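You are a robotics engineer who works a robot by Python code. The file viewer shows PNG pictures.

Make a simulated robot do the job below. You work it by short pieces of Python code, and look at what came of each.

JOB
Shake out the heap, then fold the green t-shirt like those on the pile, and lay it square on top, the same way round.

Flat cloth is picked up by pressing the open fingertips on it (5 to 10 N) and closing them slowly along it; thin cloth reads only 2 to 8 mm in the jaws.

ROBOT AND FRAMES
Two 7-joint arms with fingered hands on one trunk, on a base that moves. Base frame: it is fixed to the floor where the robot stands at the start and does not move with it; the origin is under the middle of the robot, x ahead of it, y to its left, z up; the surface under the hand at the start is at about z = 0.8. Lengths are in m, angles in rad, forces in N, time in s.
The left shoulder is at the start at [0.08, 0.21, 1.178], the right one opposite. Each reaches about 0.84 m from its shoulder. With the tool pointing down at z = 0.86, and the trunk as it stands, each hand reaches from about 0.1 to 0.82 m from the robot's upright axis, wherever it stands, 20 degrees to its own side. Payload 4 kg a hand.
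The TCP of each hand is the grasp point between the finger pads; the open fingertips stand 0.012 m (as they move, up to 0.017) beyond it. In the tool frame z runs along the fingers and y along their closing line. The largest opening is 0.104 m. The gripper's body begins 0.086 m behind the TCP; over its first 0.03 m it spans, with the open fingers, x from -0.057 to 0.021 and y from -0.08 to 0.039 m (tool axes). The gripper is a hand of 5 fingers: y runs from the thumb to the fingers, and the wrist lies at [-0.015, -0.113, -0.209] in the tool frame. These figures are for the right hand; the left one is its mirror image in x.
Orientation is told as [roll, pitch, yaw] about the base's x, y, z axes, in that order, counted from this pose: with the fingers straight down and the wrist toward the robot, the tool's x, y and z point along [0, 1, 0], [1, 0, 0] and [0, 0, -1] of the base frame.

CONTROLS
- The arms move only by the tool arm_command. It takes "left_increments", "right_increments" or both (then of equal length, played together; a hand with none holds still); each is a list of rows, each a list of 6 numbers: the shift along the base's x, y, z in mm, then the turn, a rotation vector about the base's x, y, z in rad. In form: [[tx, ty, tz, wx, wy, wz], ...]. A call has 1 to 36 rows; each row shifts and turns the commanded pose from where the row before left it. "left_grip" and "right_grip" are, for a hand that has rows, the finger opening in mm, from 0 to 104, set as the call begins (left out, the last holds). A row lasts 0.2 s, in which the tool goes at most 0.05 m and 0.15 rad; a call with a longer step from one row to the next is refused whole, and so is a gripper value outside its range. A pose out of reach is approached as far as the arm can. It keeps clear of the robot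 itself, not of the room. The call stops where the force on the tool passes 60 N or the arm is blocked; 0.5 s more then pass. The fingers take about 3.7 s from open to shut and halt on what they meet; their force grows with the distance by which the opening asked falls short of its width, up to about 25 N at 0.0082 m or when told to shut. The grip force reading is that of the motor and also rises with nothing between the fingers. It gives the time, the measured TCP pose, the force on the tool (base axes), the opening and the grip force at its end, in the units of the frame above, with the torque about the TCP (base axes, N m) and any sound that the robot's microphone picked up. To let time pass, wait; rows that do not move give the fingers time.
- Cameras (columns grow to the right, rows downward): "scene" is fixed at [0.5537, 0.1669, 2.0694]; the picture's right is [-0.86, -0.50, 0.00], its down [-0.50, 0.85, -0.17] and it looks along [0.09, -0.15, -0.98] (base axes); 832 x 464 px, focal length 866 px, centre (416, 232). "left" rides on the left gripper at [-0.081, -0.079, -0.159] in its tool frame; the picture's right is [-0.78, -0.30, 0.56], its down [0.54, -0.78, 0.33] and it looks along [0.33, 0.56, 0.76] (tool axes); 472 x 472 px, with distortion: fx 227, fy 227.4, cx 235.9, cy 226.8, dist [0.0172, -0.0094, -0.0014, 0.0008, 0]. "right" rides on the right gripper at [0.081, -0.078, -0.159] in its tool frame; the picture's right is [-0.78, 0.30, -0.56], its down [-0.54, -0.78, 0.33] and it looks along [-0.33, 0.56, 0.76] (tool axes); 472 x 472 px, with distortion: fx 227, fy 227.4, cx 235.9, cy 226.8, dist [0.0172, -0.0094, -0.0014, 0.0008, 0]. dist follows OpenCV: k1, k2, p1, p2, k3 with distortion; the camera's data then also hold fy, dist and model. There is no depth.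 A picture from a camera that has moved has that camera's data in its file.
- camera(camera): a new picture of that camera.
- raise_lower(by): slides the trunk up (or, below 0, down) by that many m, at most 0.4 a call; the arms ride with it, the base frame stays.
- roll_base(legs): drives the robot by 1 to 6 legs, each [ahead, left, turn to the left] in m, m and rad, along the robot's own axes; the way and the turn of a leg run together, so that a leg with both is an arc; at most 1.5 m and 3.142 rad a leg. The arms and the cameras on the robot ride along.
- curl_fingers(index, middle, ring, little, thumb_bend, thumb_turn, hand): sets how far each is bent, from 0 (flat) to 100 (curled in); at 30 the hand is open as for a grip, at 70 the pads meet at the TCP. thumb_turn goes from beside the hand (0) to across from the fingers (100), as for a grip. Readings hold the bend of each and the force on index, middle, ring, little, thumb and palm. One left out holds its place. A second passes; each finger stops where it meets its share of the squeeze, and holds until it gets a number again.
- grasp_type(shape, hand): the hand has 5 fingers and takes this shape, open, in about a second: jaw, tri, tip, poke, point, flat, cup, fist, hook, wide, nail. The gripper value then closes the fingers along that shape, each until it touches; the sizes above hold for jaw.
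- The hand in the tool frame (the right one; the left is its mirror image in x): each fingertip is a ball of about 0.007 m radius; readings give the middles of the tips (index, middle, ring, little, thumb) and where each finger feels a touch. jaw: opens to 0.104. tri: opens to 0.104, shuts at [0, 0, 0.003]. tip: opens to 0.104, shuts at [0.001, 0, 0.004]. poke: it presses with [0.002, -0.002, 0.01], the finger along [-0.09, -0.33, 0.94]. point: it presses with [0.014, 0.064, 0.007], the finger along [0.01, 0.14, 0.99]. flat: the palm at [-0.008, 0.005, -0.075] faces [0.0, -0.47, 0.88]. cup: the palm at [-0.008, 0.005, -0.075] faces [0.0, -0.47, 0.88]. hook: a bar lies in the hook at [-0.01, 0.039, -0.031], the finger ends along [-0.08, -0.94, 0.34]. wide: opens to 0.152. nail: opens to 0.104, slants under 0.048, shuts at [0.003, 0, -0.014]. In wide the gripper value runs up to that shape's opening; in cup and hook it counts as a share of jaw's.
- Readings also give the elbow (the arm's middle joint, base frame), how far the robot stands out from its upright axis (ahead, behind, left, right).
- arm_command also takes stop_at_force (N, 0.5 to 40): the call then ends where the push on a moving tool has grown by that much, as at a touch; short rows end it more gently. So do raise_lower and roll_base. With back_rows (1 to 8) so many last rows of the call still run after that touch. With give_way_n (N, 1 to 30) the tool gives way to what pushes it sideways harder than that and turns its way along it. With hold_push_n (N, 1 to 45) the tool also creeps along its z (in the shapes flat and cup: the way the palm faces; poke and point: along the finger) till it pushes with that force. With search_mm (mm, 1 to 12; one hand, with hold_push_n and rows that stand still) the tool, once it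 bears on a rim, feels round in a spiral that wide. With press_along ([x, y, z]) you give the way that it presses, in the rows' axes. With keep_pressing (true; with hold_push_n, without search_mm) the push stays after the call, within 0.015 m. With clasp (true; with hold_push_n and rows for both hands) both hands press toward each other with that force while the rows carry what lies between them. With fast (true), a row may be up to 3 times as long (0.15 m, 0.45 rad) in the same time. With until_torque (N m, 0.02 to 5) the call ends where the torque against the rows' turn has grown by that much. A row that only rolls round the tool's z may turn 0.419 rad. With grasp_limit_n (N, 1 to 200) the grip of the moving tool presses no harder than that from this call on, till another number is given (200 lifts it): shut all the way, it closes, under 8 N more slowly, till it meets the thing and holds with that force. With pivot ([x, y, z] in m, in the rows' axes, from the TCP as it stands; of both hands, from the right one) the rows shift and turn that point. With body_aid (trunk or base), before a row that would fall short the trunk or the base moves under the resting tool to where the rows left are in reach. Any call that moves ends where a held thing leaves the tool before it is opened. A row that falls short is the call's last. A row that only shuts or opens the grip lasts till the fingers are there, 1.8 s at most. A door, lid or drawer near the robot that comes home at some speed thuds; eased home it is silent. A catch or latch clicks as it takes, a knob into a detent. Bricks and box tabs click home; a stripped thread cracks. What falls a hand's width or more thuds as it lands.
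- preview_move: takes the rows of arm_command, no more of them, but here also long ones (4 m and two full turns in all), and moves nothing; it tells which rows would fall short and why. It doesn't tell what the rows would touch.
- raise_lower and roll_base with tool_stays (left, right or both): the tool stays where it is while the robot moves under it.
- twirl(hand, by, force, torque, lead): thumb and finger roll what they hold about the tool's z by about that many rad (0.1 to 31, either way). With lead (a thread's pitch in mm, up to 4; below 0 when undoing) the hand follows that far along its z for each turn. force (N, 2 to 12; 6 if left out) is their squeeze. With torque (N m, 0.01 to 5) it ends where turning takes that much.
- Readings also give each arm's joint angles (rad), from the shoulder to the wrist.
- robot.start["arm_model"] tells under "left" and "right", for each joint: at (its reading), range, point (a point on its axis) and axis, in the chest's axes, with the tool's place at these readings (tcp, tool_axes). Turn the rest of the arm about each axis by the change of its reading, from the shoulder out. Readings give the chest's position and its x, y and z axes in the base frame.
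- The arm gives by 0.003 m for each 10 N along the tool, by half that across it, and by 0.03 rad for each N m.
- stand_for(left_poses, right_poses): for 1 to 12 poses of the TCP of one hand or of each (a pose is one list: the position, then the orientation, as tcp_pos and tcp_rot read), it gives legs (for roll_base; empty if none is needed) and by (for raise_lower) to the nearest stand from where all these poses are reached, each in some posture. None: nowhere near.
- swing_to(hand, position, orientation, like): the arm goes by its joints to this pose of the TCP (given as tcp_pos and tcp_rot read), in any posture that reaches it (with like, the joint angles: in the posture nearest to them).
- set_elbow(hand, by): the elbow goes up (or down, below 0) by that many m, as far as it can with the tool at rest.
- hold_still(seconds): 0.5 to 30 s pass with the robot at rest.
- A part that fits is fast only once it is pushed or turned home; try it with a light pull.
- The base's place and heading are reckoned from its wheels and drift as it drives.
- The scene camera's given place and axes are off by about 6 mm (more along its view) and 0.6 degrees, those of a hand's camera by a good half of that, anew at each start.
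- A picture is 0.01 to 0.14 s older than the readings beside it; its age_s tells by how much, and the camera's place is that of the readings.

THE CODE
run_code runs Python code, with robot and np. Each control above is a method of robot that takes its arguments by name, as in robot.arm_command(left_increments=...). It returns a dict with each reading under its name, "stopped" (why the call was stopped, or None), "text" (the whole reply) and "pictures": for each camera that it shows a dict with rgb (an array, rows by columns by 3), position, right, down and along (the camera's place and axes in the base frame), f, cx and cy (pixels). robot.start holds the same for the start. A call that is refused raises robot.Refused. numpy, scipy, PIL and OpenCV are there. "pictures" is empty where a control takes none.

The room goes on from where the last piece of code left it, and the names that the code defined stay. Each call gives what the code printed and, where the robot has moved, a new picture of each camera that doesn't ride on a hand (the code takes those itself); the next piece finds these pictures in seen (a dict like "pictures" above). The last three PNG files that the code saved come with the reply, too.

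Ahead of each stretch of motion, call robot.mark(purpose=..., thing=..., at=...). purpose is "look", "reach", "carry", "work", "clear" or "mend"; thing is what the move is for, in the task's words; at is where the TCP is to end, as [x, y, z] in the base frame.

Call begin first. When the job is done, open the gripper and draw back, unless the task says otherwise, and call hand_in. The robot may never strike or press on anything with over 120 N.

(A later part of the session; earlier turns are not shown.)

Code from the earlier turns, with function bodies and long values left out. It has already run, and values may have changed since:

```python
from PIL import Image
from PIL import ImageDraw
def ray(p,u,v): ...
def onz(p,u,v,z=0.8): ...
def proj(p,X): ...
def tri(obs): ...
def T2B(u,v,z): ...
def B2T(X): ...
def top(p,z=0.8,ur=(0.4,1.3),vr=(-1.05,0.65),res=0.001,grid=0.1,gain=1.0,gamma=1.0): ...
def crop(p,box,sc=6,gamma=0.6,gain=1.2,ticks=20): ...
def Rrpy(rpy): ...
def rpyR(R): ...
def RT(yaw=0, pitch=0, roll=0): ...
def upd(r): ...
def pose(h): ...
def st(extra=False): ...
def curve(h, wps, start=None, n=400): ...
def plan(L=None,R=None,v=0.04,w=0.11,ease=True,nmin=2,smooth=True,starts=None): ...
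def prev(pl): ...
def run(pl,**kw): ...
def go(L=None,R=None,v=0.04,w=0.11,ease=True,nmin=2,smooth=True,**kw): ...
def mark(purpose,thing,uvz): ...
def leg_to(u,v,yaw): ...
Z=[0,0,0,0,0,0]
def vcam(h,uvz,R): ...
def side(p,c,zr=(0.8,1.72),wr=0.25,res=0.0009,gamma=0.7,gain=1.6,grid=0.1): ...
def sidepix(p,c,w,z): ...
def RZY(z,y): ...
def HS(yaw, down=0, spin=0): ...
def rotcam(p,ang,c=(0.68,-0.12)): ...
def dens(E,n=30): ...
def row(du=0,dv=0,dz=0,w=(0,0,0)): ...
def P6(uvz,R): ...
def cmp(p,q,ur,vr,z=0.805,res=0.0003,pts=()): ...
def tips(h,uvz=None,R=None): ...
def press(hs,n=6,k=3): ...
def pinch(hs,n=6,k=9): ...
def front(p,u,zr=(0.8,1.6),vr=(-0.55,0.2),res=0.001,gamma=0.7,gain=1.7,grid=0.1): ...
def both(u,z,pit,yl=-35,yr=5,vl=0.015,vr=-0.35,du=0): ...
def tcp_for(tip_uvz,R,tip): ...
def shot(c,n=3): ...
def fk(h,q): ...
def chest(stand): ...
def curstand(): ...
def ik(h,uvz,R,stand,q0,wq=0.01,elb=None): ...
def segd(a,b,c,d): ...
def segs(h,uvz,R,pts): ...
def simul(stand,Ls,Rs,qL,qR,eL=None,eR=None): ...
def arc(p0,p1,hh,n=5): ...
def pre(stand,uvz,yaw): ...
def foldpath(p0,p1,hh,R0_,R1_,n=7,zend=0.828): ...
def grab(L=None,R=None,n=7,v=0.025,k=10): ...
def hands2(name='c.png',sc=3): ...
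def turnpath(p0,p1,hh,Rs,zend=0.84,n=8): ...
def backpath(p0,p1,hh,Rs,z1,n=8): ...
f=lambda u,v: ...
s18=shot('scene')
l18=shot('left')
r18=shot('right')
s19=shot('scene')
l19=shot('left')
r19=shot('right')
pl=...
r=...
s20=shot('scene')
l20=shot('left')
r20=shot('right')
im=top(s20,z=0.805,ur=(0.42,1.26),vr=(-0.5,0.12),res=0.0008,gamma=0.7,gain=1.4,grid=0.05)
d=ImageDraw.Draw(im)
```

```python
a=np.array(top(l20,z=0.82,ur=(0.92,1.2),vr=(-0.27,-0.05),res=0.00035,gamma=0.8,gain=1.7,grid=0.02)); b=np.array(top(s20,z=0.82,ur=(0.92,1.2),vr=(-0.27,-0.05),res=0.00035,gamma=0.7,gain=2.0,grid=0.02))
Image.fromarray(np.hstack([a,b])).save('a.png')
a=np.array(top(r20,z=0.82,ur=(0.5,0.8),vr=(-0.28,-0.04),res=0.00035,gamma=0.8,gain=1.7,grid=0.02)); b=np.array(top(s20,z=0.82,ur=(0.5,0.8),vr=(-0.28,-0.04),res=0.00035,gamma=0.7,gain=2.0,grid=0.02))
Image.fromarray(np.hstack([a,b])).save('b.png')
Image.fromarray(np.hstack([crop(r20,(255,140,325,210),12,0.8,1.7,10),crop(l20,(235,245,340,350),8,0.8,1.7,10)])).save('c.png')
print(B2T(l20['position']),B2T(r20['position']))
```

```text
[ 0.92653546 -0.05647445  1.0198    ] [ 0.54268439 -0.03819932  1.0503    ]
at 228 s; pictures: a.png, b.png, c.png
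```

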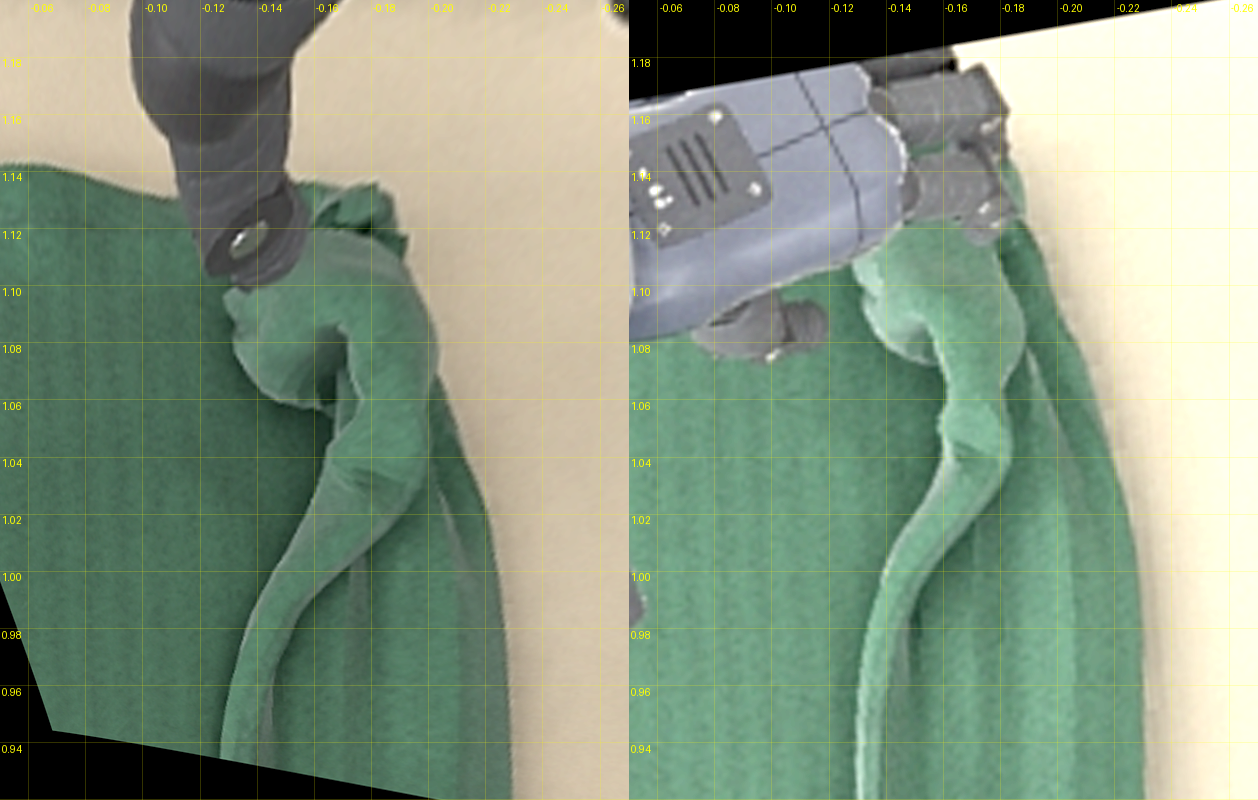

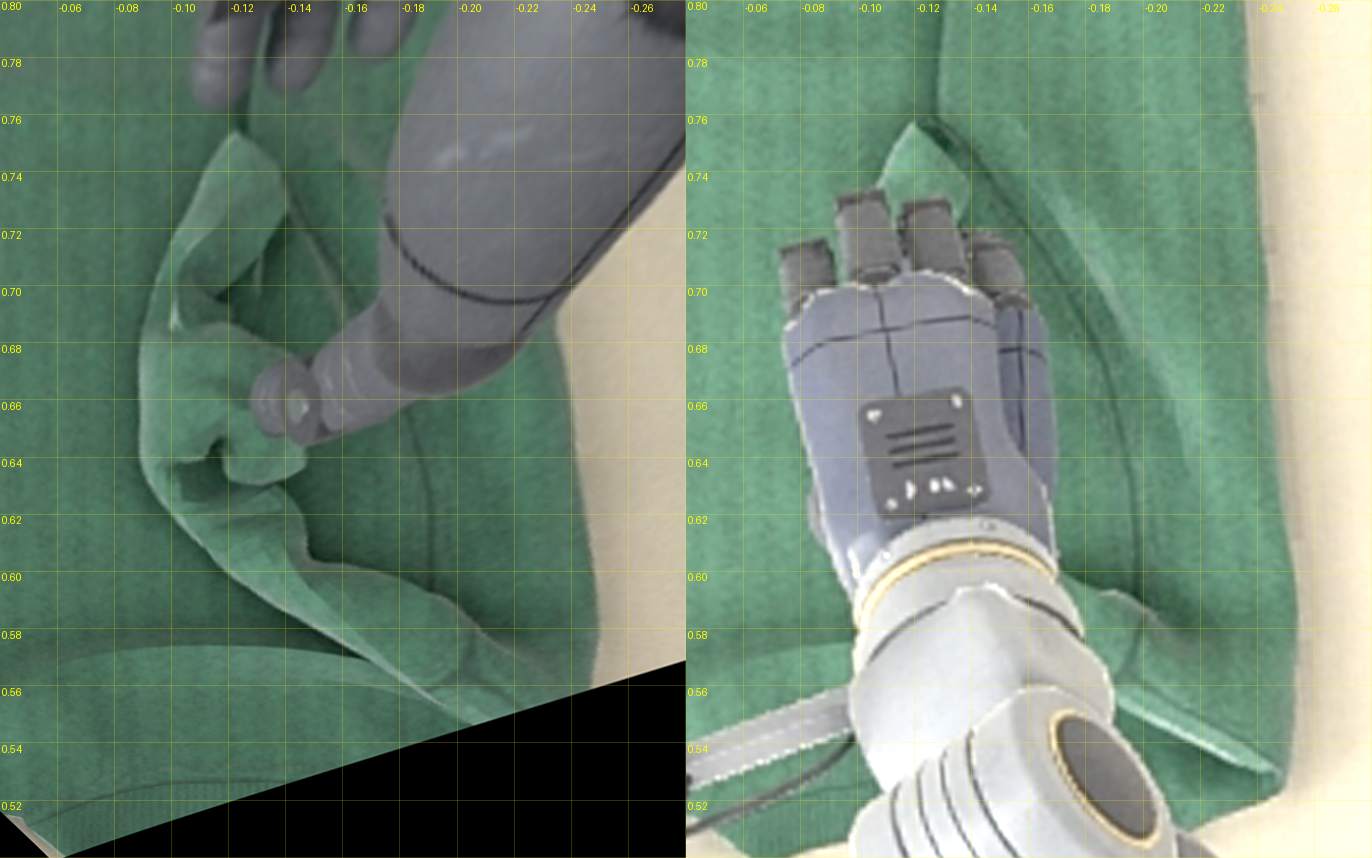

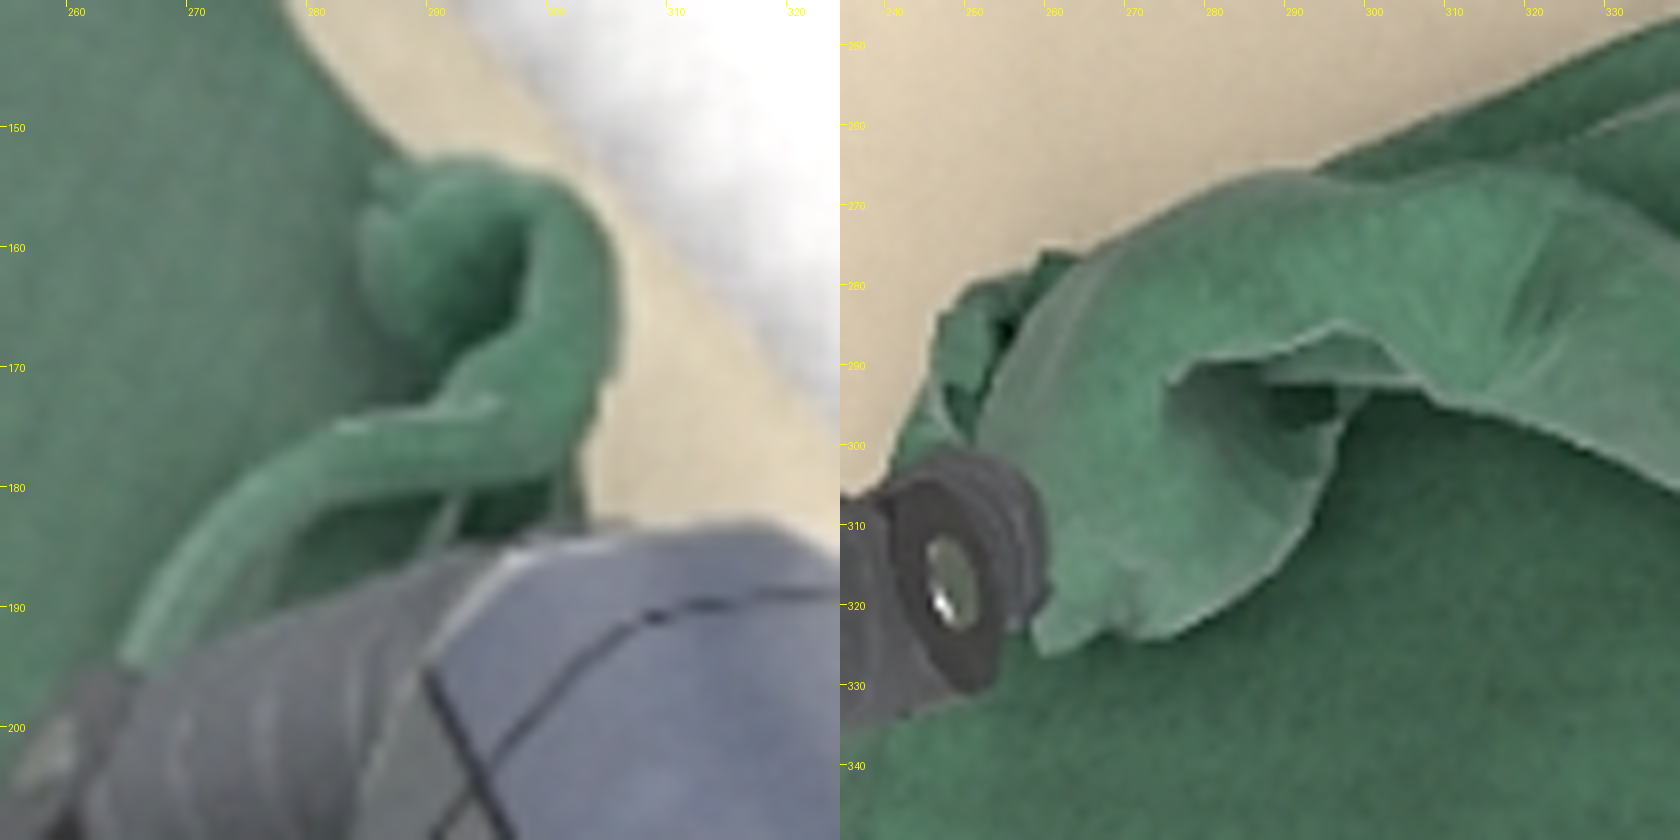

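```python
G=(1.086,-0.168,0.828)
print(np.round(tips('left',G,RT(-45)),3))
mark('mend','green t-shirt: curled hem corner',G)
pl=plan(L=[((1.084,-0.166,0.872),RT(-46,2)),(G,RT(-45))],v=0.03); r=prev(pl)
if 'every row' in r['text']:
    r=run(pl); st()
l,r_=shot('left'),shot('right')
Image.fromarray(np.hstack([crop(l,(170,190,330,350),5,0.7,1.6,20),crop(r_,(250,120,350,220),8,0.7,1.6,20)])).save('c.png')
```

```text
[[ 1.104 -0.194  0.824]
 [ 1.117 -0.184  0.824]
 [ 1.129 -0.171  0.828]
 [ 1.142 -0.162  0.84 ]
 [ 1.062 -0.145  0.826]]
PREVIEW every row is in reach
left fingertips at the last pose, as now bent (base frame): [[1.082, 0.294, 0.825], [1.089, 0.309, 0.825], [1.093, 0.326, 0.829], [1.101, 0.339, 0.841], [1.023, 0.321, 0.826]]
rows 8 wall 11.2 | 
t 229.9 stopped None base [ 0.397 -0.108] -30.3 chest z 1.2565
  left UVZ [ 1.0857 -0.1686  0.828 ] yaw,pitch,roll [-44.7   0.1  -0.2] F [-0.3  3.1  0.6] gap 0.0502 gf 0.0 [0.1, 0.1, 0.1, 0.1, 0.0, 0.0] elb [0.81 0.13 1.11]
  right UVZ [ 0.6555 -0.0996  0.9053] yaw,pitch,roll [10.   8.1  0.1] F [ 1.1 -0.9 -0.5] gap 0.0547 gf 0.0 [0.0, 0.1, 0.0, 0.1, 0.0, 0.0] elb [ 0.35 -0.34  0.96]
at 230 s; pictures: scene, c.png
```

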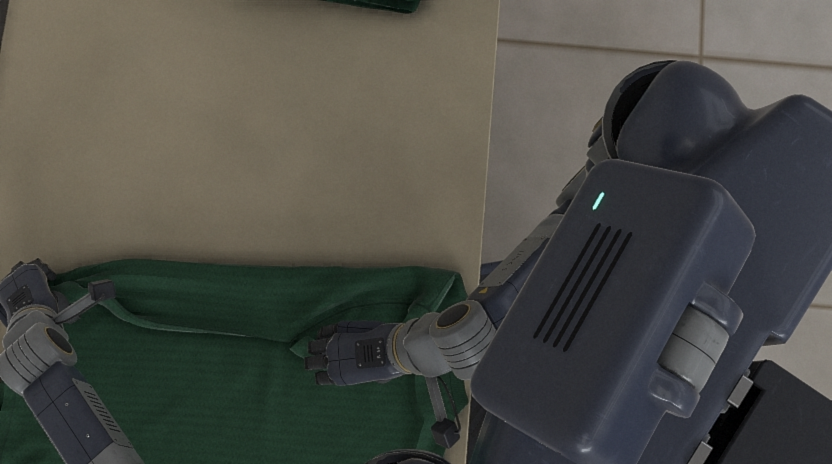

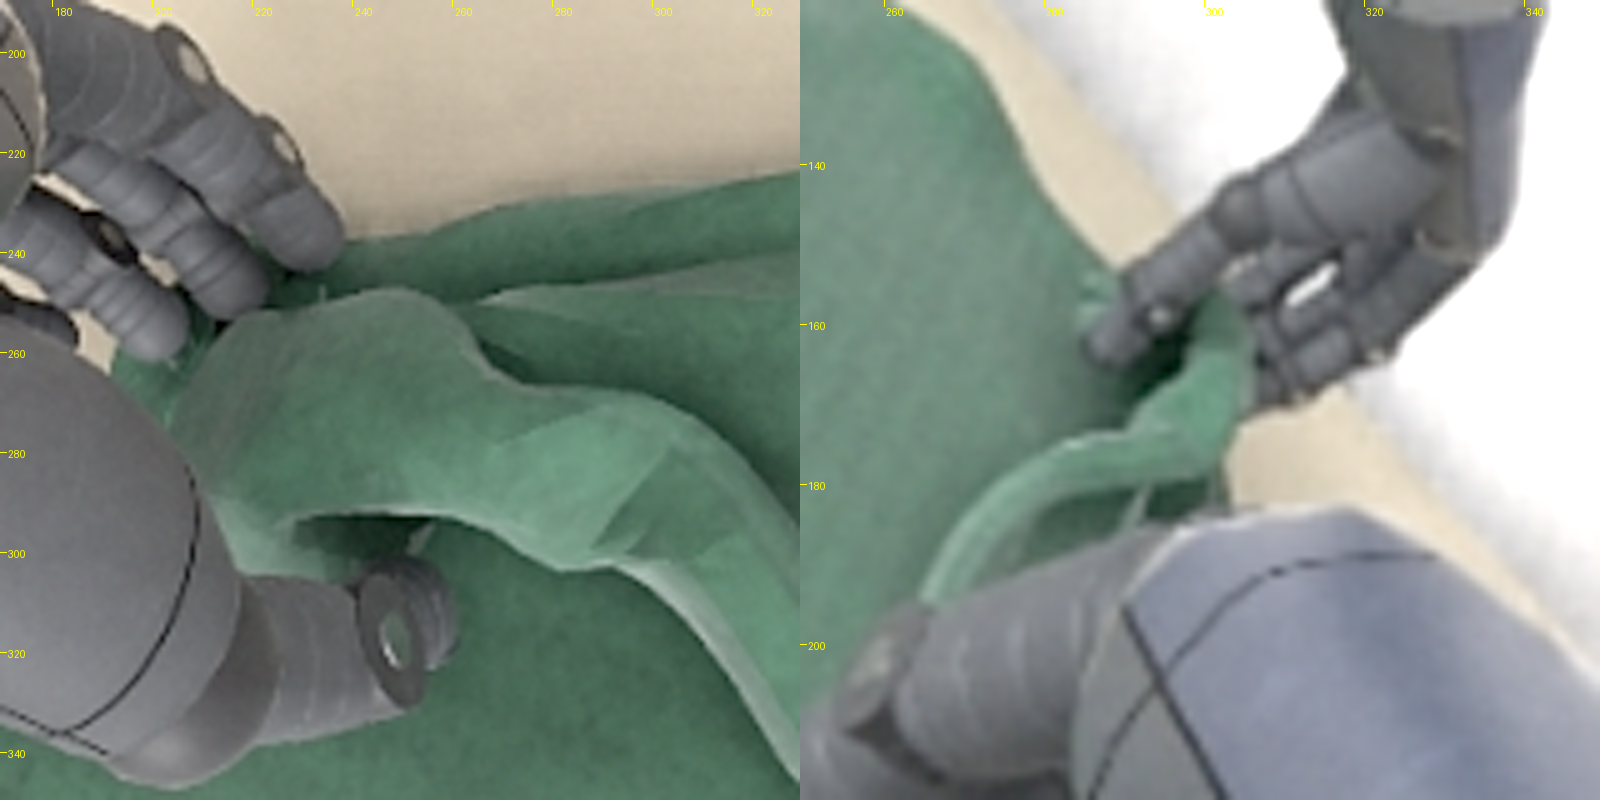

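```python
r=run({'left_increments':[row(0,0,0.001)]*4+[Z]*5},left_grip=0); st(True)
l,r_=shot('left'),shot('right')
Image.fromarray(np.hstack([crop(l,(170,190,330,350),5,0.7,1.6,20),crop(r_,(250,120,350,220),8,0.7,1.6,20)])).save('b.png')
if not r['stopped']:
    mark('mend','green t-shirt: curled hem corner',(1.08,-0.25,0.868))
    pl=plan(L=[((1.092,-0.2,0.872),RT(-54,0)),((1.082,-0.25,0.868),RT(-62,0))],v=0.025); r=prev(pl)
    if 'every row' in r['text']:
        r=run(pl); st(True)
    l21,r21,s21=shot('left'),shot('right'),shot('scene')
    Image.fromarray(np.hstack([crop(l21,(150,190,350,390),4,0.7,1.6,20),crop(r21,(260,110,360,210),8,0.7,1.6,20)])).save('c.png')
    im=top(s21,z=0.805,ur=(0.42,1.26),vr=(-0.5,0.12),res=0.0008,gamma=0.7,gain=1.4,grid=0.05); d=ImageDraw.Draw(im)
    d.line([f(0.5,-0.259),f(1.15,-0.238)],fill='red'); im.save('a.png')
```

```text
rows 9 wall 27.8 | 
t 232.3 stopped None base [ 0.397 -0.108] -30.3 chest z 1.2565
  left UVZ [ 1.0858 -0.1687  0.8328] yaw,pitch,roll [-44.7   0.1  -0.1] F [-0.1  0.6 -0.2] gap 0.0 gf 13.8 [0.0, 0.1, 0.0, 0.1, 0.0, 0.0] elb [0.81 0.14 1.11]
    q [0.85, 1.075, -1.588, 1.018, 1.171, -0.654, -0.038] tips [[-0.0063, 0.0053, 0.0049], [0.0126, 0.0059, 0.006], [0.0268, 0.0004, 0.0012], [0.042, 0.0034, -0.0127], [0.0001, -0.0134, 0.0045]]
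  right UVZ [ 0.6555 -0.0996  0.9052] yaw,pitch,roll [10.   8.1  0.1] F [ 1.  -0.9 -0.6] gap 0.0547 gf 0.1 [0.0, 0.0, 0.1, 0.0, 0.0, 0.0] elb [ 0.35 -0.34  0.96]
    q [-1.332, 0.002, -0.075, 1.986, -0.487, -1.36, 0.649] tips [[0.0054, 0.0353, 0.004], [-0.0104, 0.0356, 0.0039], [-0.0272, 0.0361, 0.0001], [-0.042, 0.0369, -0.012], [-0.0006, -0.0362, 0.0031]]
PREVIEW every row is in reach
left fingertips at the last pose, as now bent (base frame): [[1.084, 0.227, 0.863], [1.097, 0.239, 0.863], [1.102, 0.256, 0.867], [1.112, 0.267, 0.88], [1.077, 0.241, 0.863]]
rows 6 wall 37.6 | 
t 234.5 stopped None base [ 0.397 -0.108] -30.3 chest z 1.2574
  left UVZ [ 1.0821 -0.2498  0.8676] yaw,pitch,roll [-62.    0.1  -0.2] F [-0.3  1.3 -2.4] gap 0.0 gf 24.6 [0.0, 0.0, 0.0, 0.1, 0.1, 0.1] elb [0.84 0.08 1.13]
    q [0.611, 1.141, -1.452, 0.831, 1.452, -0.764, -0.463] tips [[-0.006, 0.0046, 0.0056], [0.0138, 0.0074, 0.0051], [0.0281, 0.0015, 0.0003], [0.0419, 0.0017, -0.0123], [0.0012, -0.0101, 0.0053]]
  right UVZ [ 0.6554 -0.0995  0.9052] yaw,pitch,roll [10.   8.1  0.1] F [ 0.9 -0.4 -0.3] gap 0.0547 gf 0.0 [0.1, 0.1, 0.1, 0.1, 0.0, 0.0] elb [ 0.35 -0.34  0.96]
    q [-1.332, 0.002, -0.075, 1.984, -0.489, -1.358, 0.651] tips [[0.0054, 0.0353, 0.004], [-0.0104, 0.0356, 0.0039], [-0.0272, 0.0361, 0.0001], [-0.042, 0.0369, -0.012], [-0.0006, -0.0362, 0.0031]]
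at 235 s; pictures: scene, b.png, c.png, a.png
```

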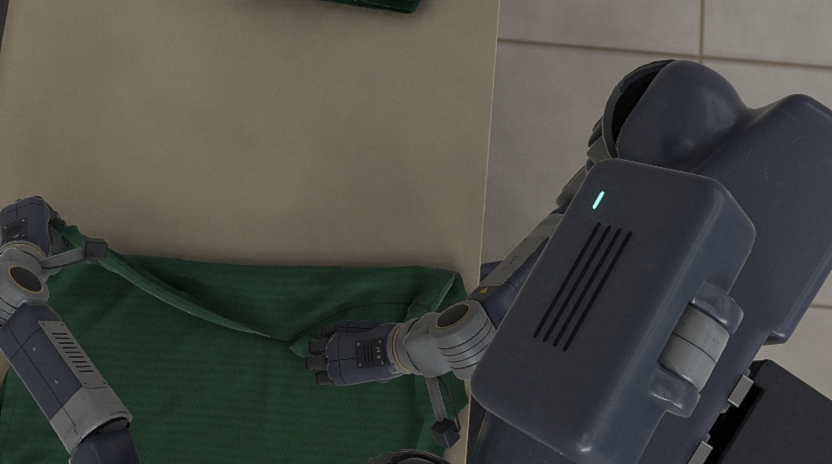

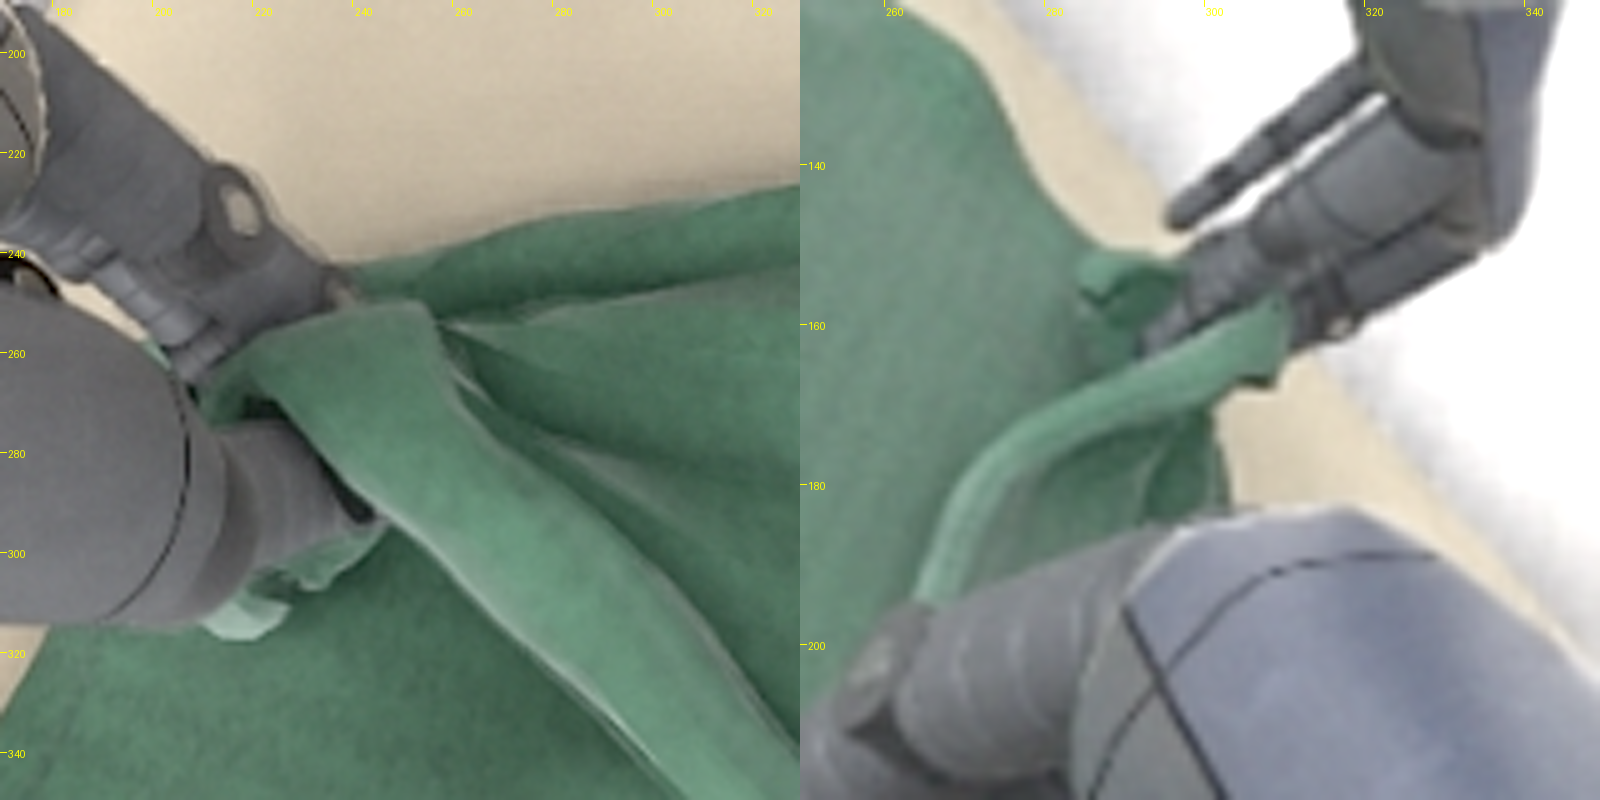

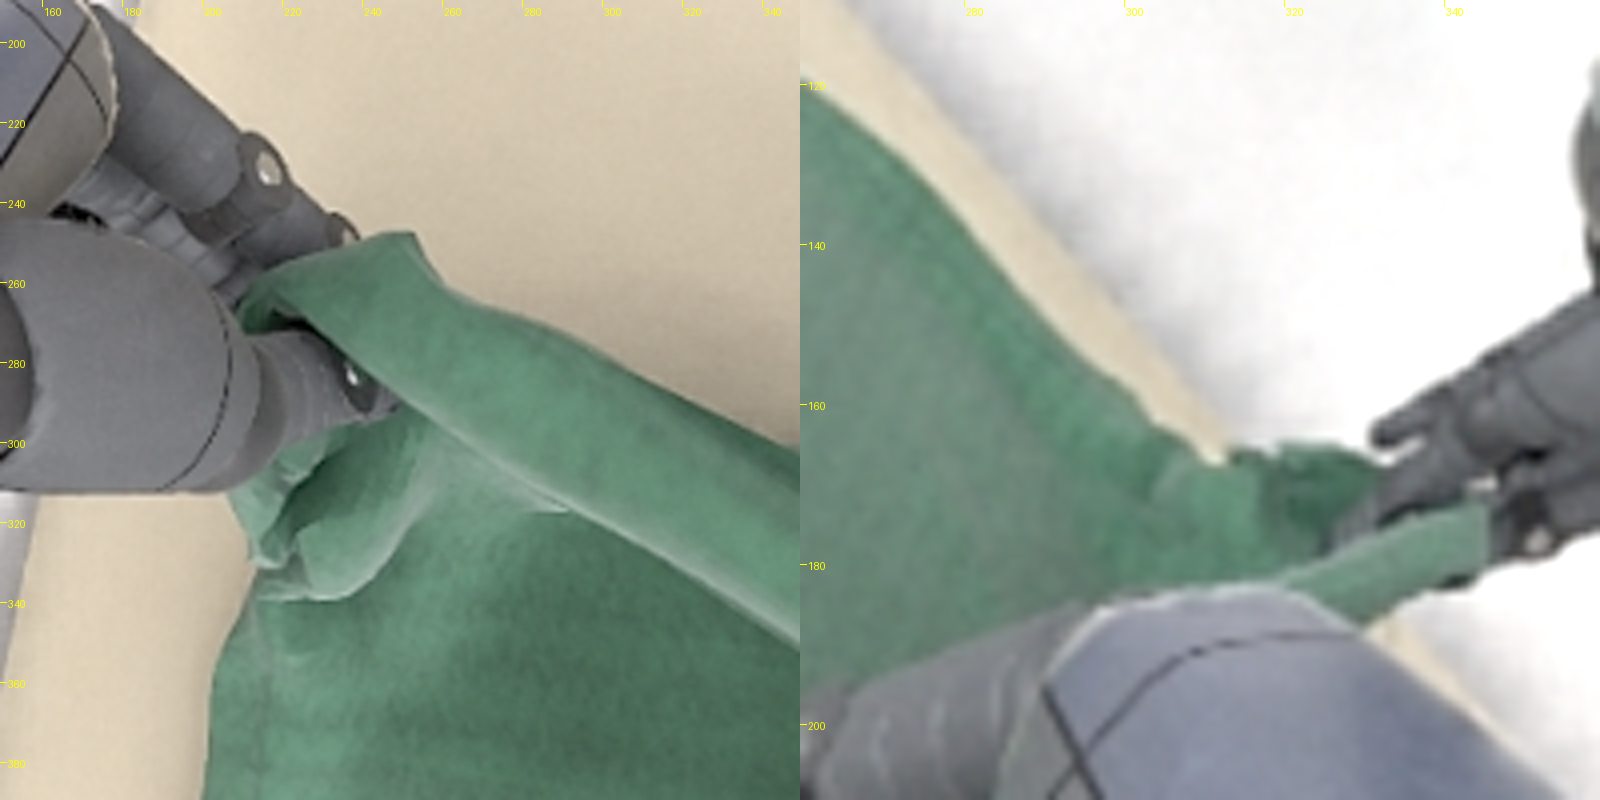

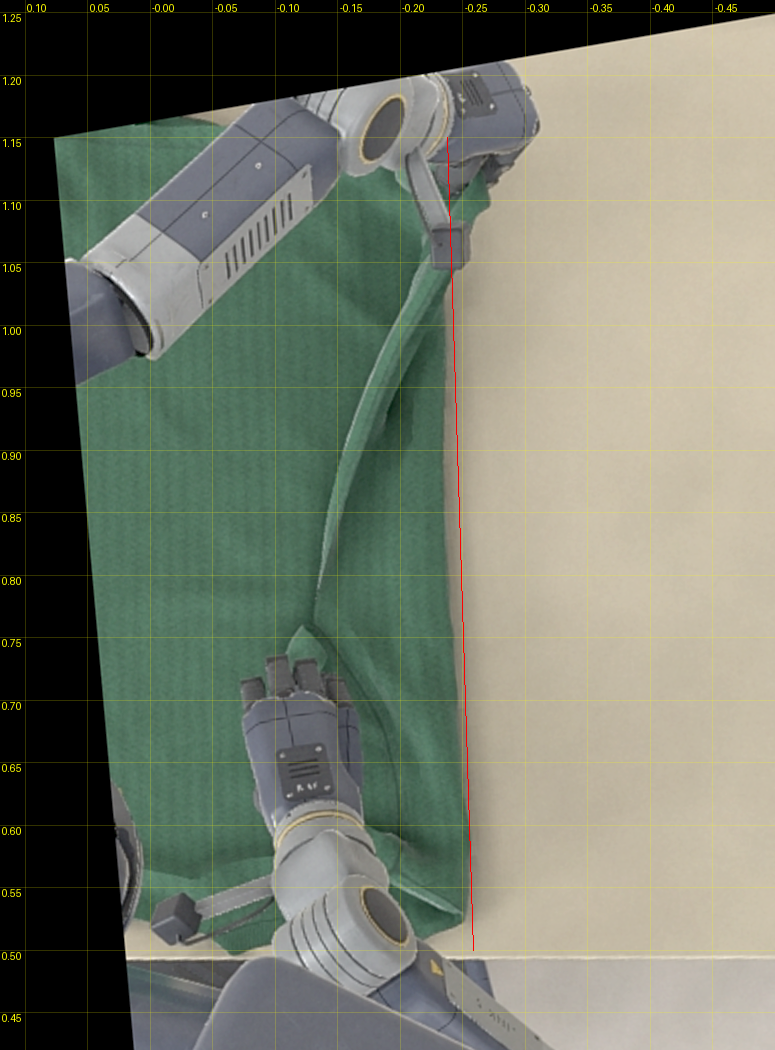

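```python
a=np.array(top(l21,z=0.82,ur=(0.95,1.22),vr=(-0.3,-0.02),res=0.00035,gamma=0.8,gain=1.7,grid=0.02))
Image.fromarray(np.hstack([a,np.array(crop(l21,(190,270,286,366),8,0.8,1.8,10).resize((a.shape[0],a.shape[0])))])).save('a.png')
crop(l21,(0,0,472,472),2,0.8,1.6,50).save('b.png')
for (ul,vl),(ur,vr_) in [((213,339),(303,171)),((213,328),(316,166)),((208,312),(324,165))]:
    X,e=tri([(l21,ul,vl),(r21,ur,vr_)]); print(np.round(B2T(X),3),e)
```

```text
[ 1.131 -0.195  0.813] [array([ 5.3, -6.5]), array([-0.4, -3.1])]
[ 1.108 -0.204  0.851] [array([ 1.6, -2.2]), array([-0.2, -0.9])]
[ 1.105 -0.215  0.867] [array([ 0.1, -0.2]), array([ 0. , -0.1])]
at 235 s; pictures: a.png, b.png
```

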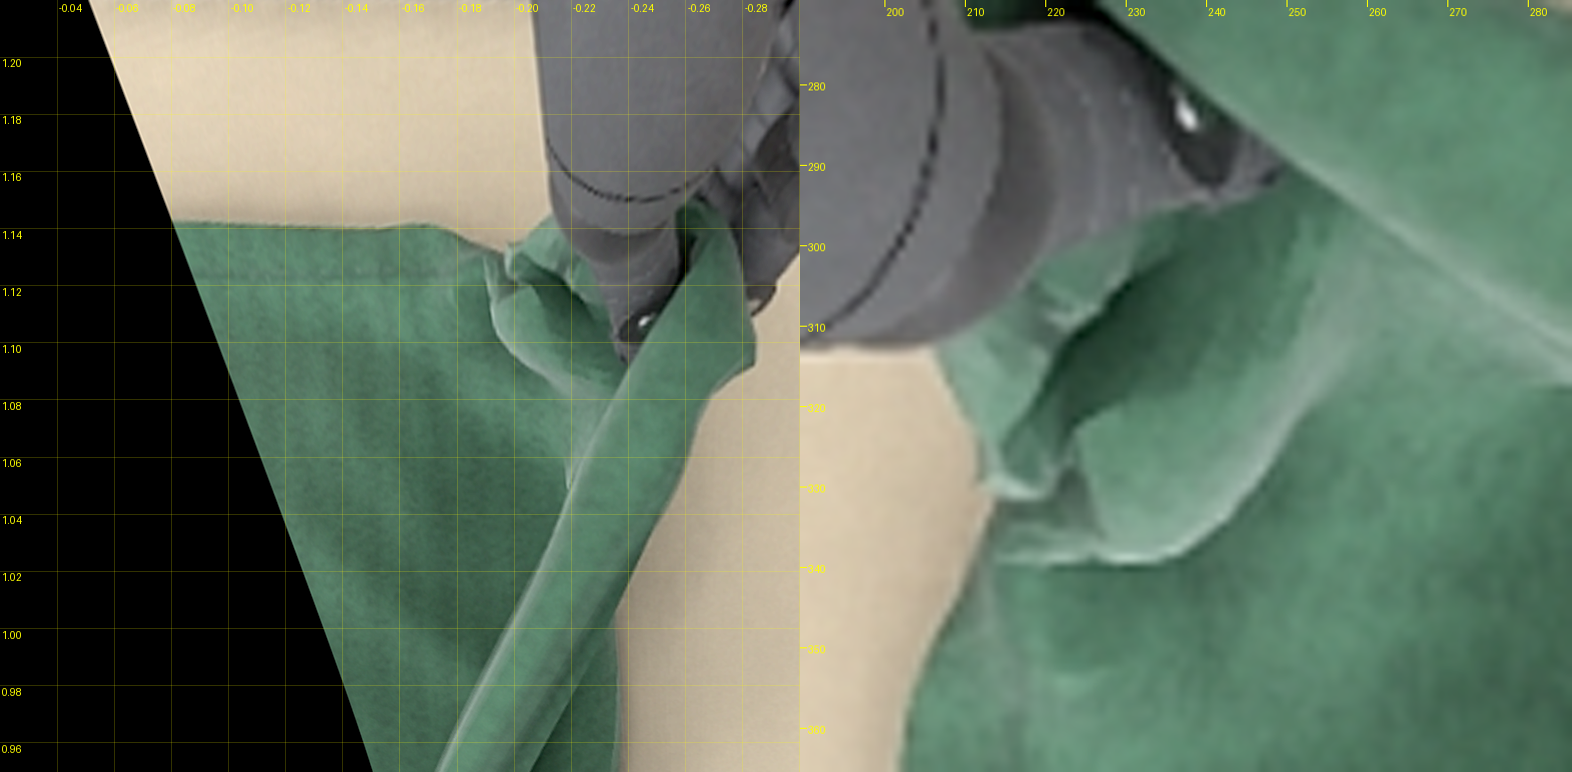

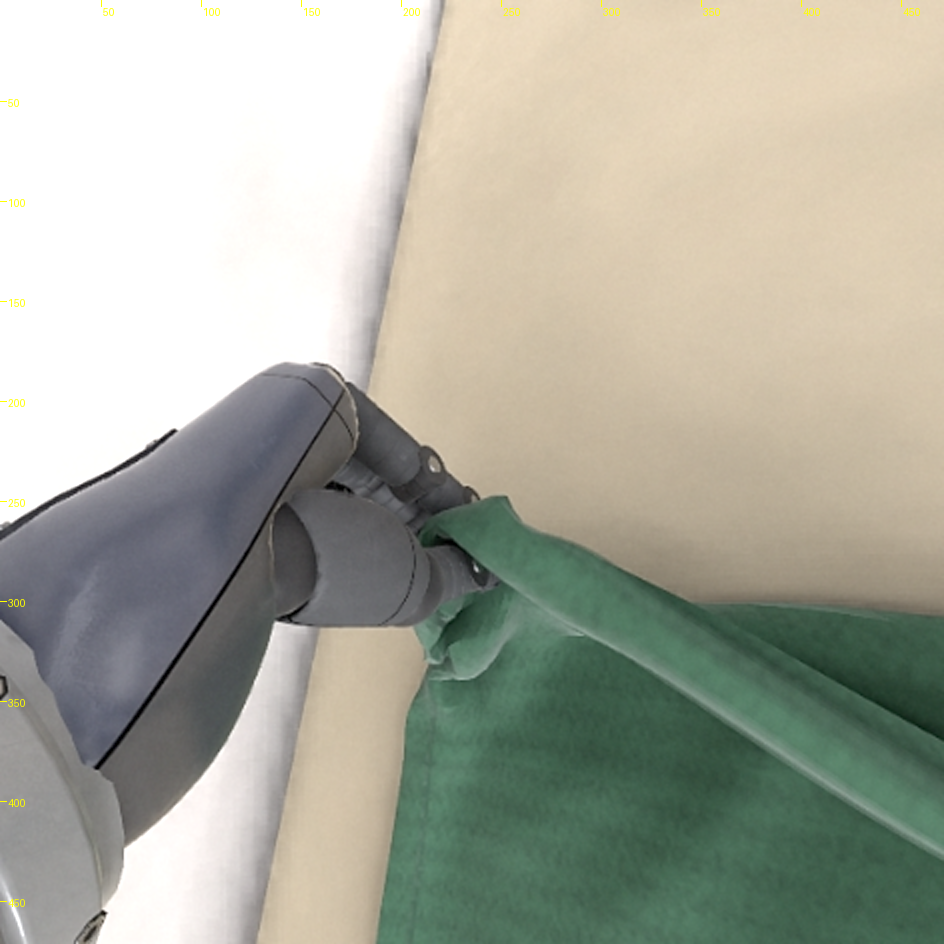

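```python
mark('mend','green t-shirt: curled hem corner',(1.08,-0.285,0.832))
pl=plan(L=[((1.082,-0.272,0.85),RT(-62,0)),((1.082,-0.284,0.832),RT(-62,0))],v=0.02); r=prev(pl)
if 'every row' in r['text']:
    r=run(pl)
    if not r['stopped']:
        r=run({'left_increments':[Z,Z,row(0,-0.003,0.004),row(0,-0.004,0.01),row(0,-0.004,0.02),row(0,-0.002,0.02)]},left_grip=44); st(True)
l22,r22,s22=shot('left'),shot('right'),shot('scene')
Image.fromarray(np.hstack([crop(l22,(170,220,420,470),3,0.7,1.6,20),crop(r22,(250,110,375,235),6,0.7,1.6,20)])).save('c.png')
im=top(s22,z=0.805,ur=(0.42,1.26),vr=(-0.5,0.12),res=0.0008,gamma=0.7,gain=1.4,grid=0.05); d=ImageDraw.Draw(im)
d.line([f(0.5,-0.259),f(1.15,-0.238)],fill='red'); im.save('a.png')
top(l22,z=0.81,ur=(0.93,1.2),vr=(-0.38,-0.05),res=0.00035,gamma=0.8,gain=1.7,grid=0.02).save('b.png')
```

```text
PREVIEW every row is in reach
left fingertips at the last pose, as now bent (base frame): [[1.1, 0.196, 0.827], [1.113, 0.211, 0.827], [1.117, 0.225, 0.832], [1.126, 0.236, 0.844], [1.092, 0.211, 0.827]]
rows 5 wall 25.4 | 
rows 6 wall 24.1 | 
t 239.0 stopped None base [ 0.397 -0.108] -30.3 chest z 1.2573
  left UVZ [ 1.0819 -0.2969  0.8864] yaw,pitch,roll [-62.   -0.1   0.5] F [-0.7 -1.1 -2.3] gap 0.0439 gf 0.0 [0.0, 0.0, 0.1, 0.0, 0.0, 0.1] elb [0.85 0.04 1.15]
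    q [0.473, 1.197, -1.442, 0.754, 1.438, -0.768, -0.379] tips [[-0.0067, 0.0289, 0.0037], [0.0116, 0.0286, 0.0035], [0.0268, 0.0288, 0.0005], [0.0427, 0.0309, -0.0121], [0.0001, -0.0298, 0.003]]
  right UVZ [ 0.6552 -0.0997  0.9053] yaw,pitch,roll [10.   8.1  0.1] F [ 0.8 -0.5 -0.3] gap 0.0547 gf 0.1 [0.1, 0.0, 0.0, 0.0, 0.1, 0.1] elb [ 0.35 -0.34  0.96]
    q [-1.332, 0.002, -0.075, 1.984, -0.489, -1.358, 0.651] tips [[0.0054, 0.0353, 0.004], [-0.0104, 0.0356, 0.0039], [-0.0272, 0.0361, 0.0001], [-0.042, 0.0369, -0.012], [-0.0006, -0.0362, 0.0031]]
at 239 s; pictures: scene, c.png, a.png, b.png
```

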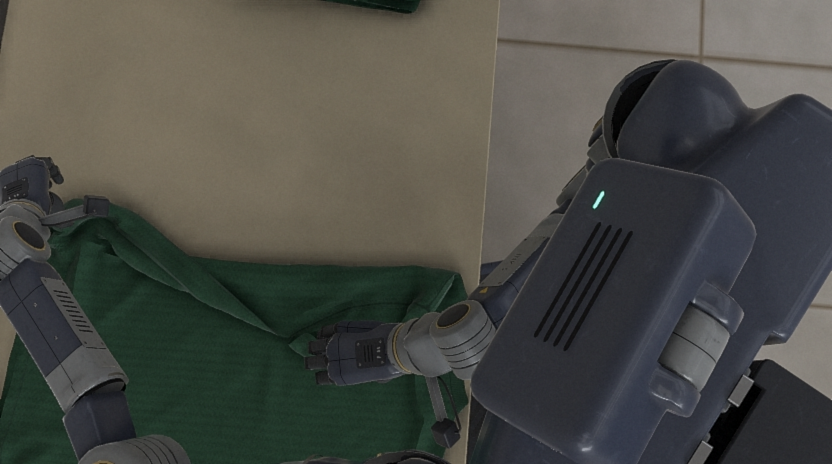

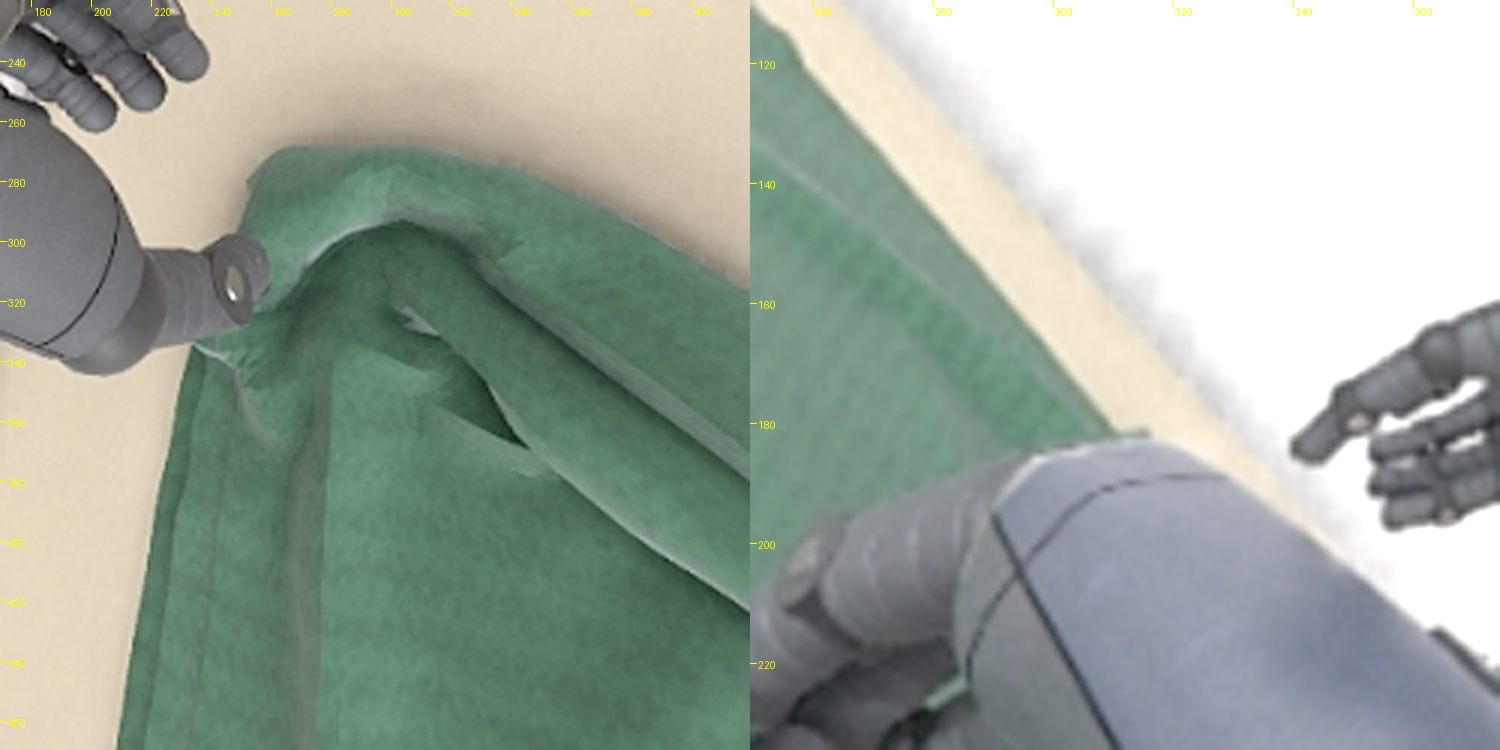

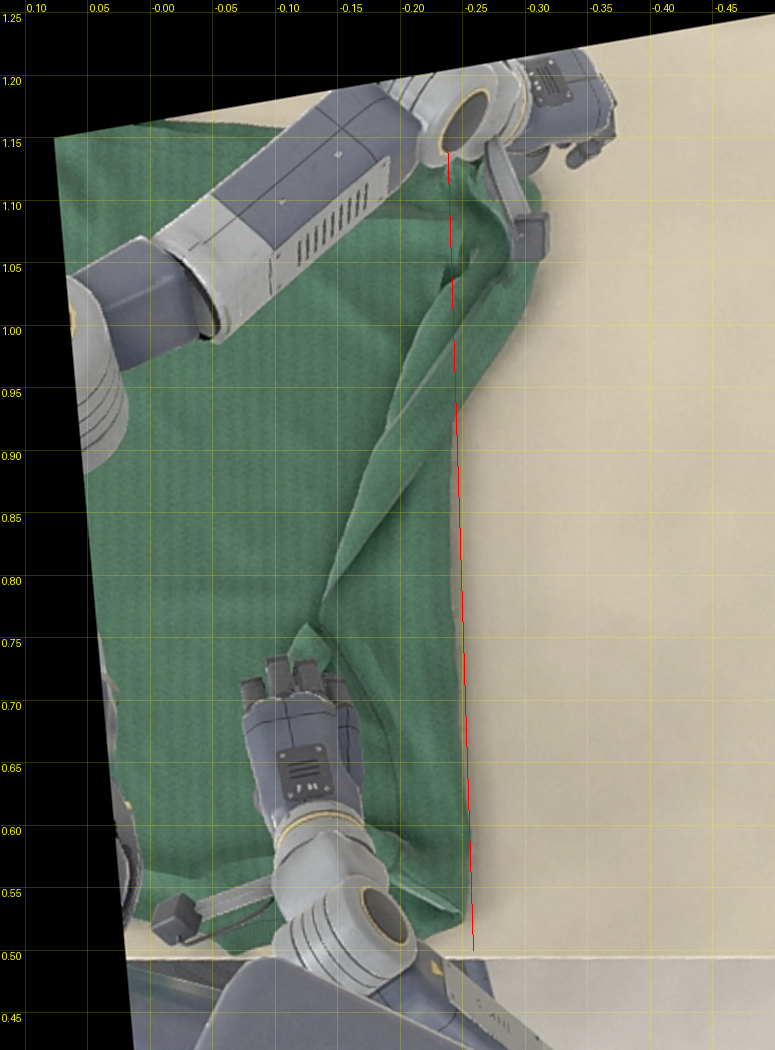

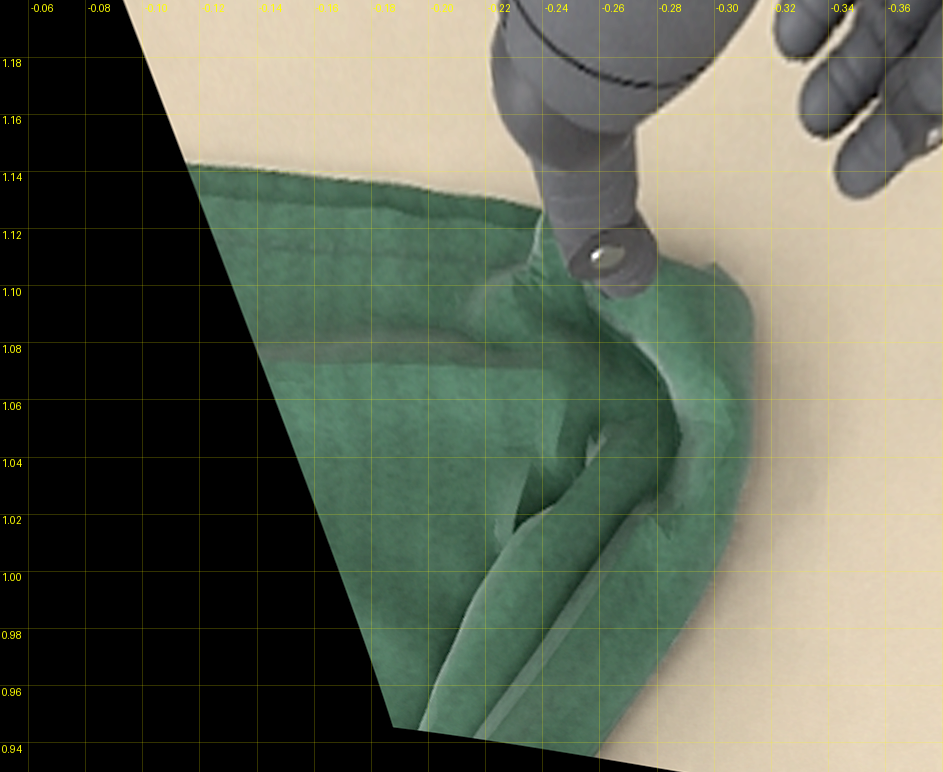

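```python
G=(1.079,-0.293,0.820)
mark('mend','green t-shirt: right hem corner',G)
pl=plan(L=[((1.082,-0.298,0.85),RT(-55,-2)),(G,RT(-53,-4))],v=0.025); r=prev(pl)
if 'every row' in r['text']:
    r=run(pl,left_grip=52); st(True)
l,r_=shot('left'),shot('right')
crop(l,(170,190,350,370),5,0.7,1.6,20).save('c.png')
cmp(l,l22,(0.98,1.18),(-0.36,-0.18),z=0.825,pts=[t[:2] for t in tips('left')]).save('b.png')
```

```text
PREVIEW every row is in reach
left fingertips at the last pose, as now bent (base frame): [[1.123, 0.176, 0.814], [1.131, 0.191, 0.814], [1.139, 0.205, 0.818], [1.149, 0.217, 0.829], [1.074, 0.208, 0.819]]
rows 5 wall 8.4 | 
t 240.6 stopped None base [ 0.397 -0.108] -30.3 chest z 1.2564
  left UVZ [ 1.079  -0.2933  0.8198] yaw,pitch,roll [-53.4  -3.9  -0.1] F [ 0.9  2.3 -0.7] gap 0.0506 gf 0.0 [0.0, 0.0, 0.0, 0.1, 0.0, 0.0] elb [0.84 0.01 1.13]
    q [0.374, 1.133, -1.506, 0.593, 1.395, -0.675, -0.227] tips [[-0.0063, 0.0331, 0.0038], [0.0106, 0.0323, 0.0042], [0.0271, 0.0337, -0.0002], [0.0431, 0.0354, -0.0117], [0.0004, -0.0338, 0.0027]]
  right UVZ [ 0.6554 -0.0998  0.9054] yaw,pitch,roll [10.   8.1  0.1] F [ 0.9 -0.7  0.2] gap 0.0547 gf 0.0 [0.0, 0.0, 0.0, 0.1, 0.1, 0.1] elb [ 0.35 -0.34  0.96]
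    q [-1.332, 0.003, -0.075, 1.986, -0.489, -1.361, 0.649] tips [[0.0054, 0.0353, 0.004], [-0.0104, 0.0356, 0.0039], [-0.0272, 0.0361, 0.0001], [-0.042, 0.0369, -0.012], [-0.0006, -0.0362, 0.0031]]
at 241 s; pictures: scene, c.png, b.png
```

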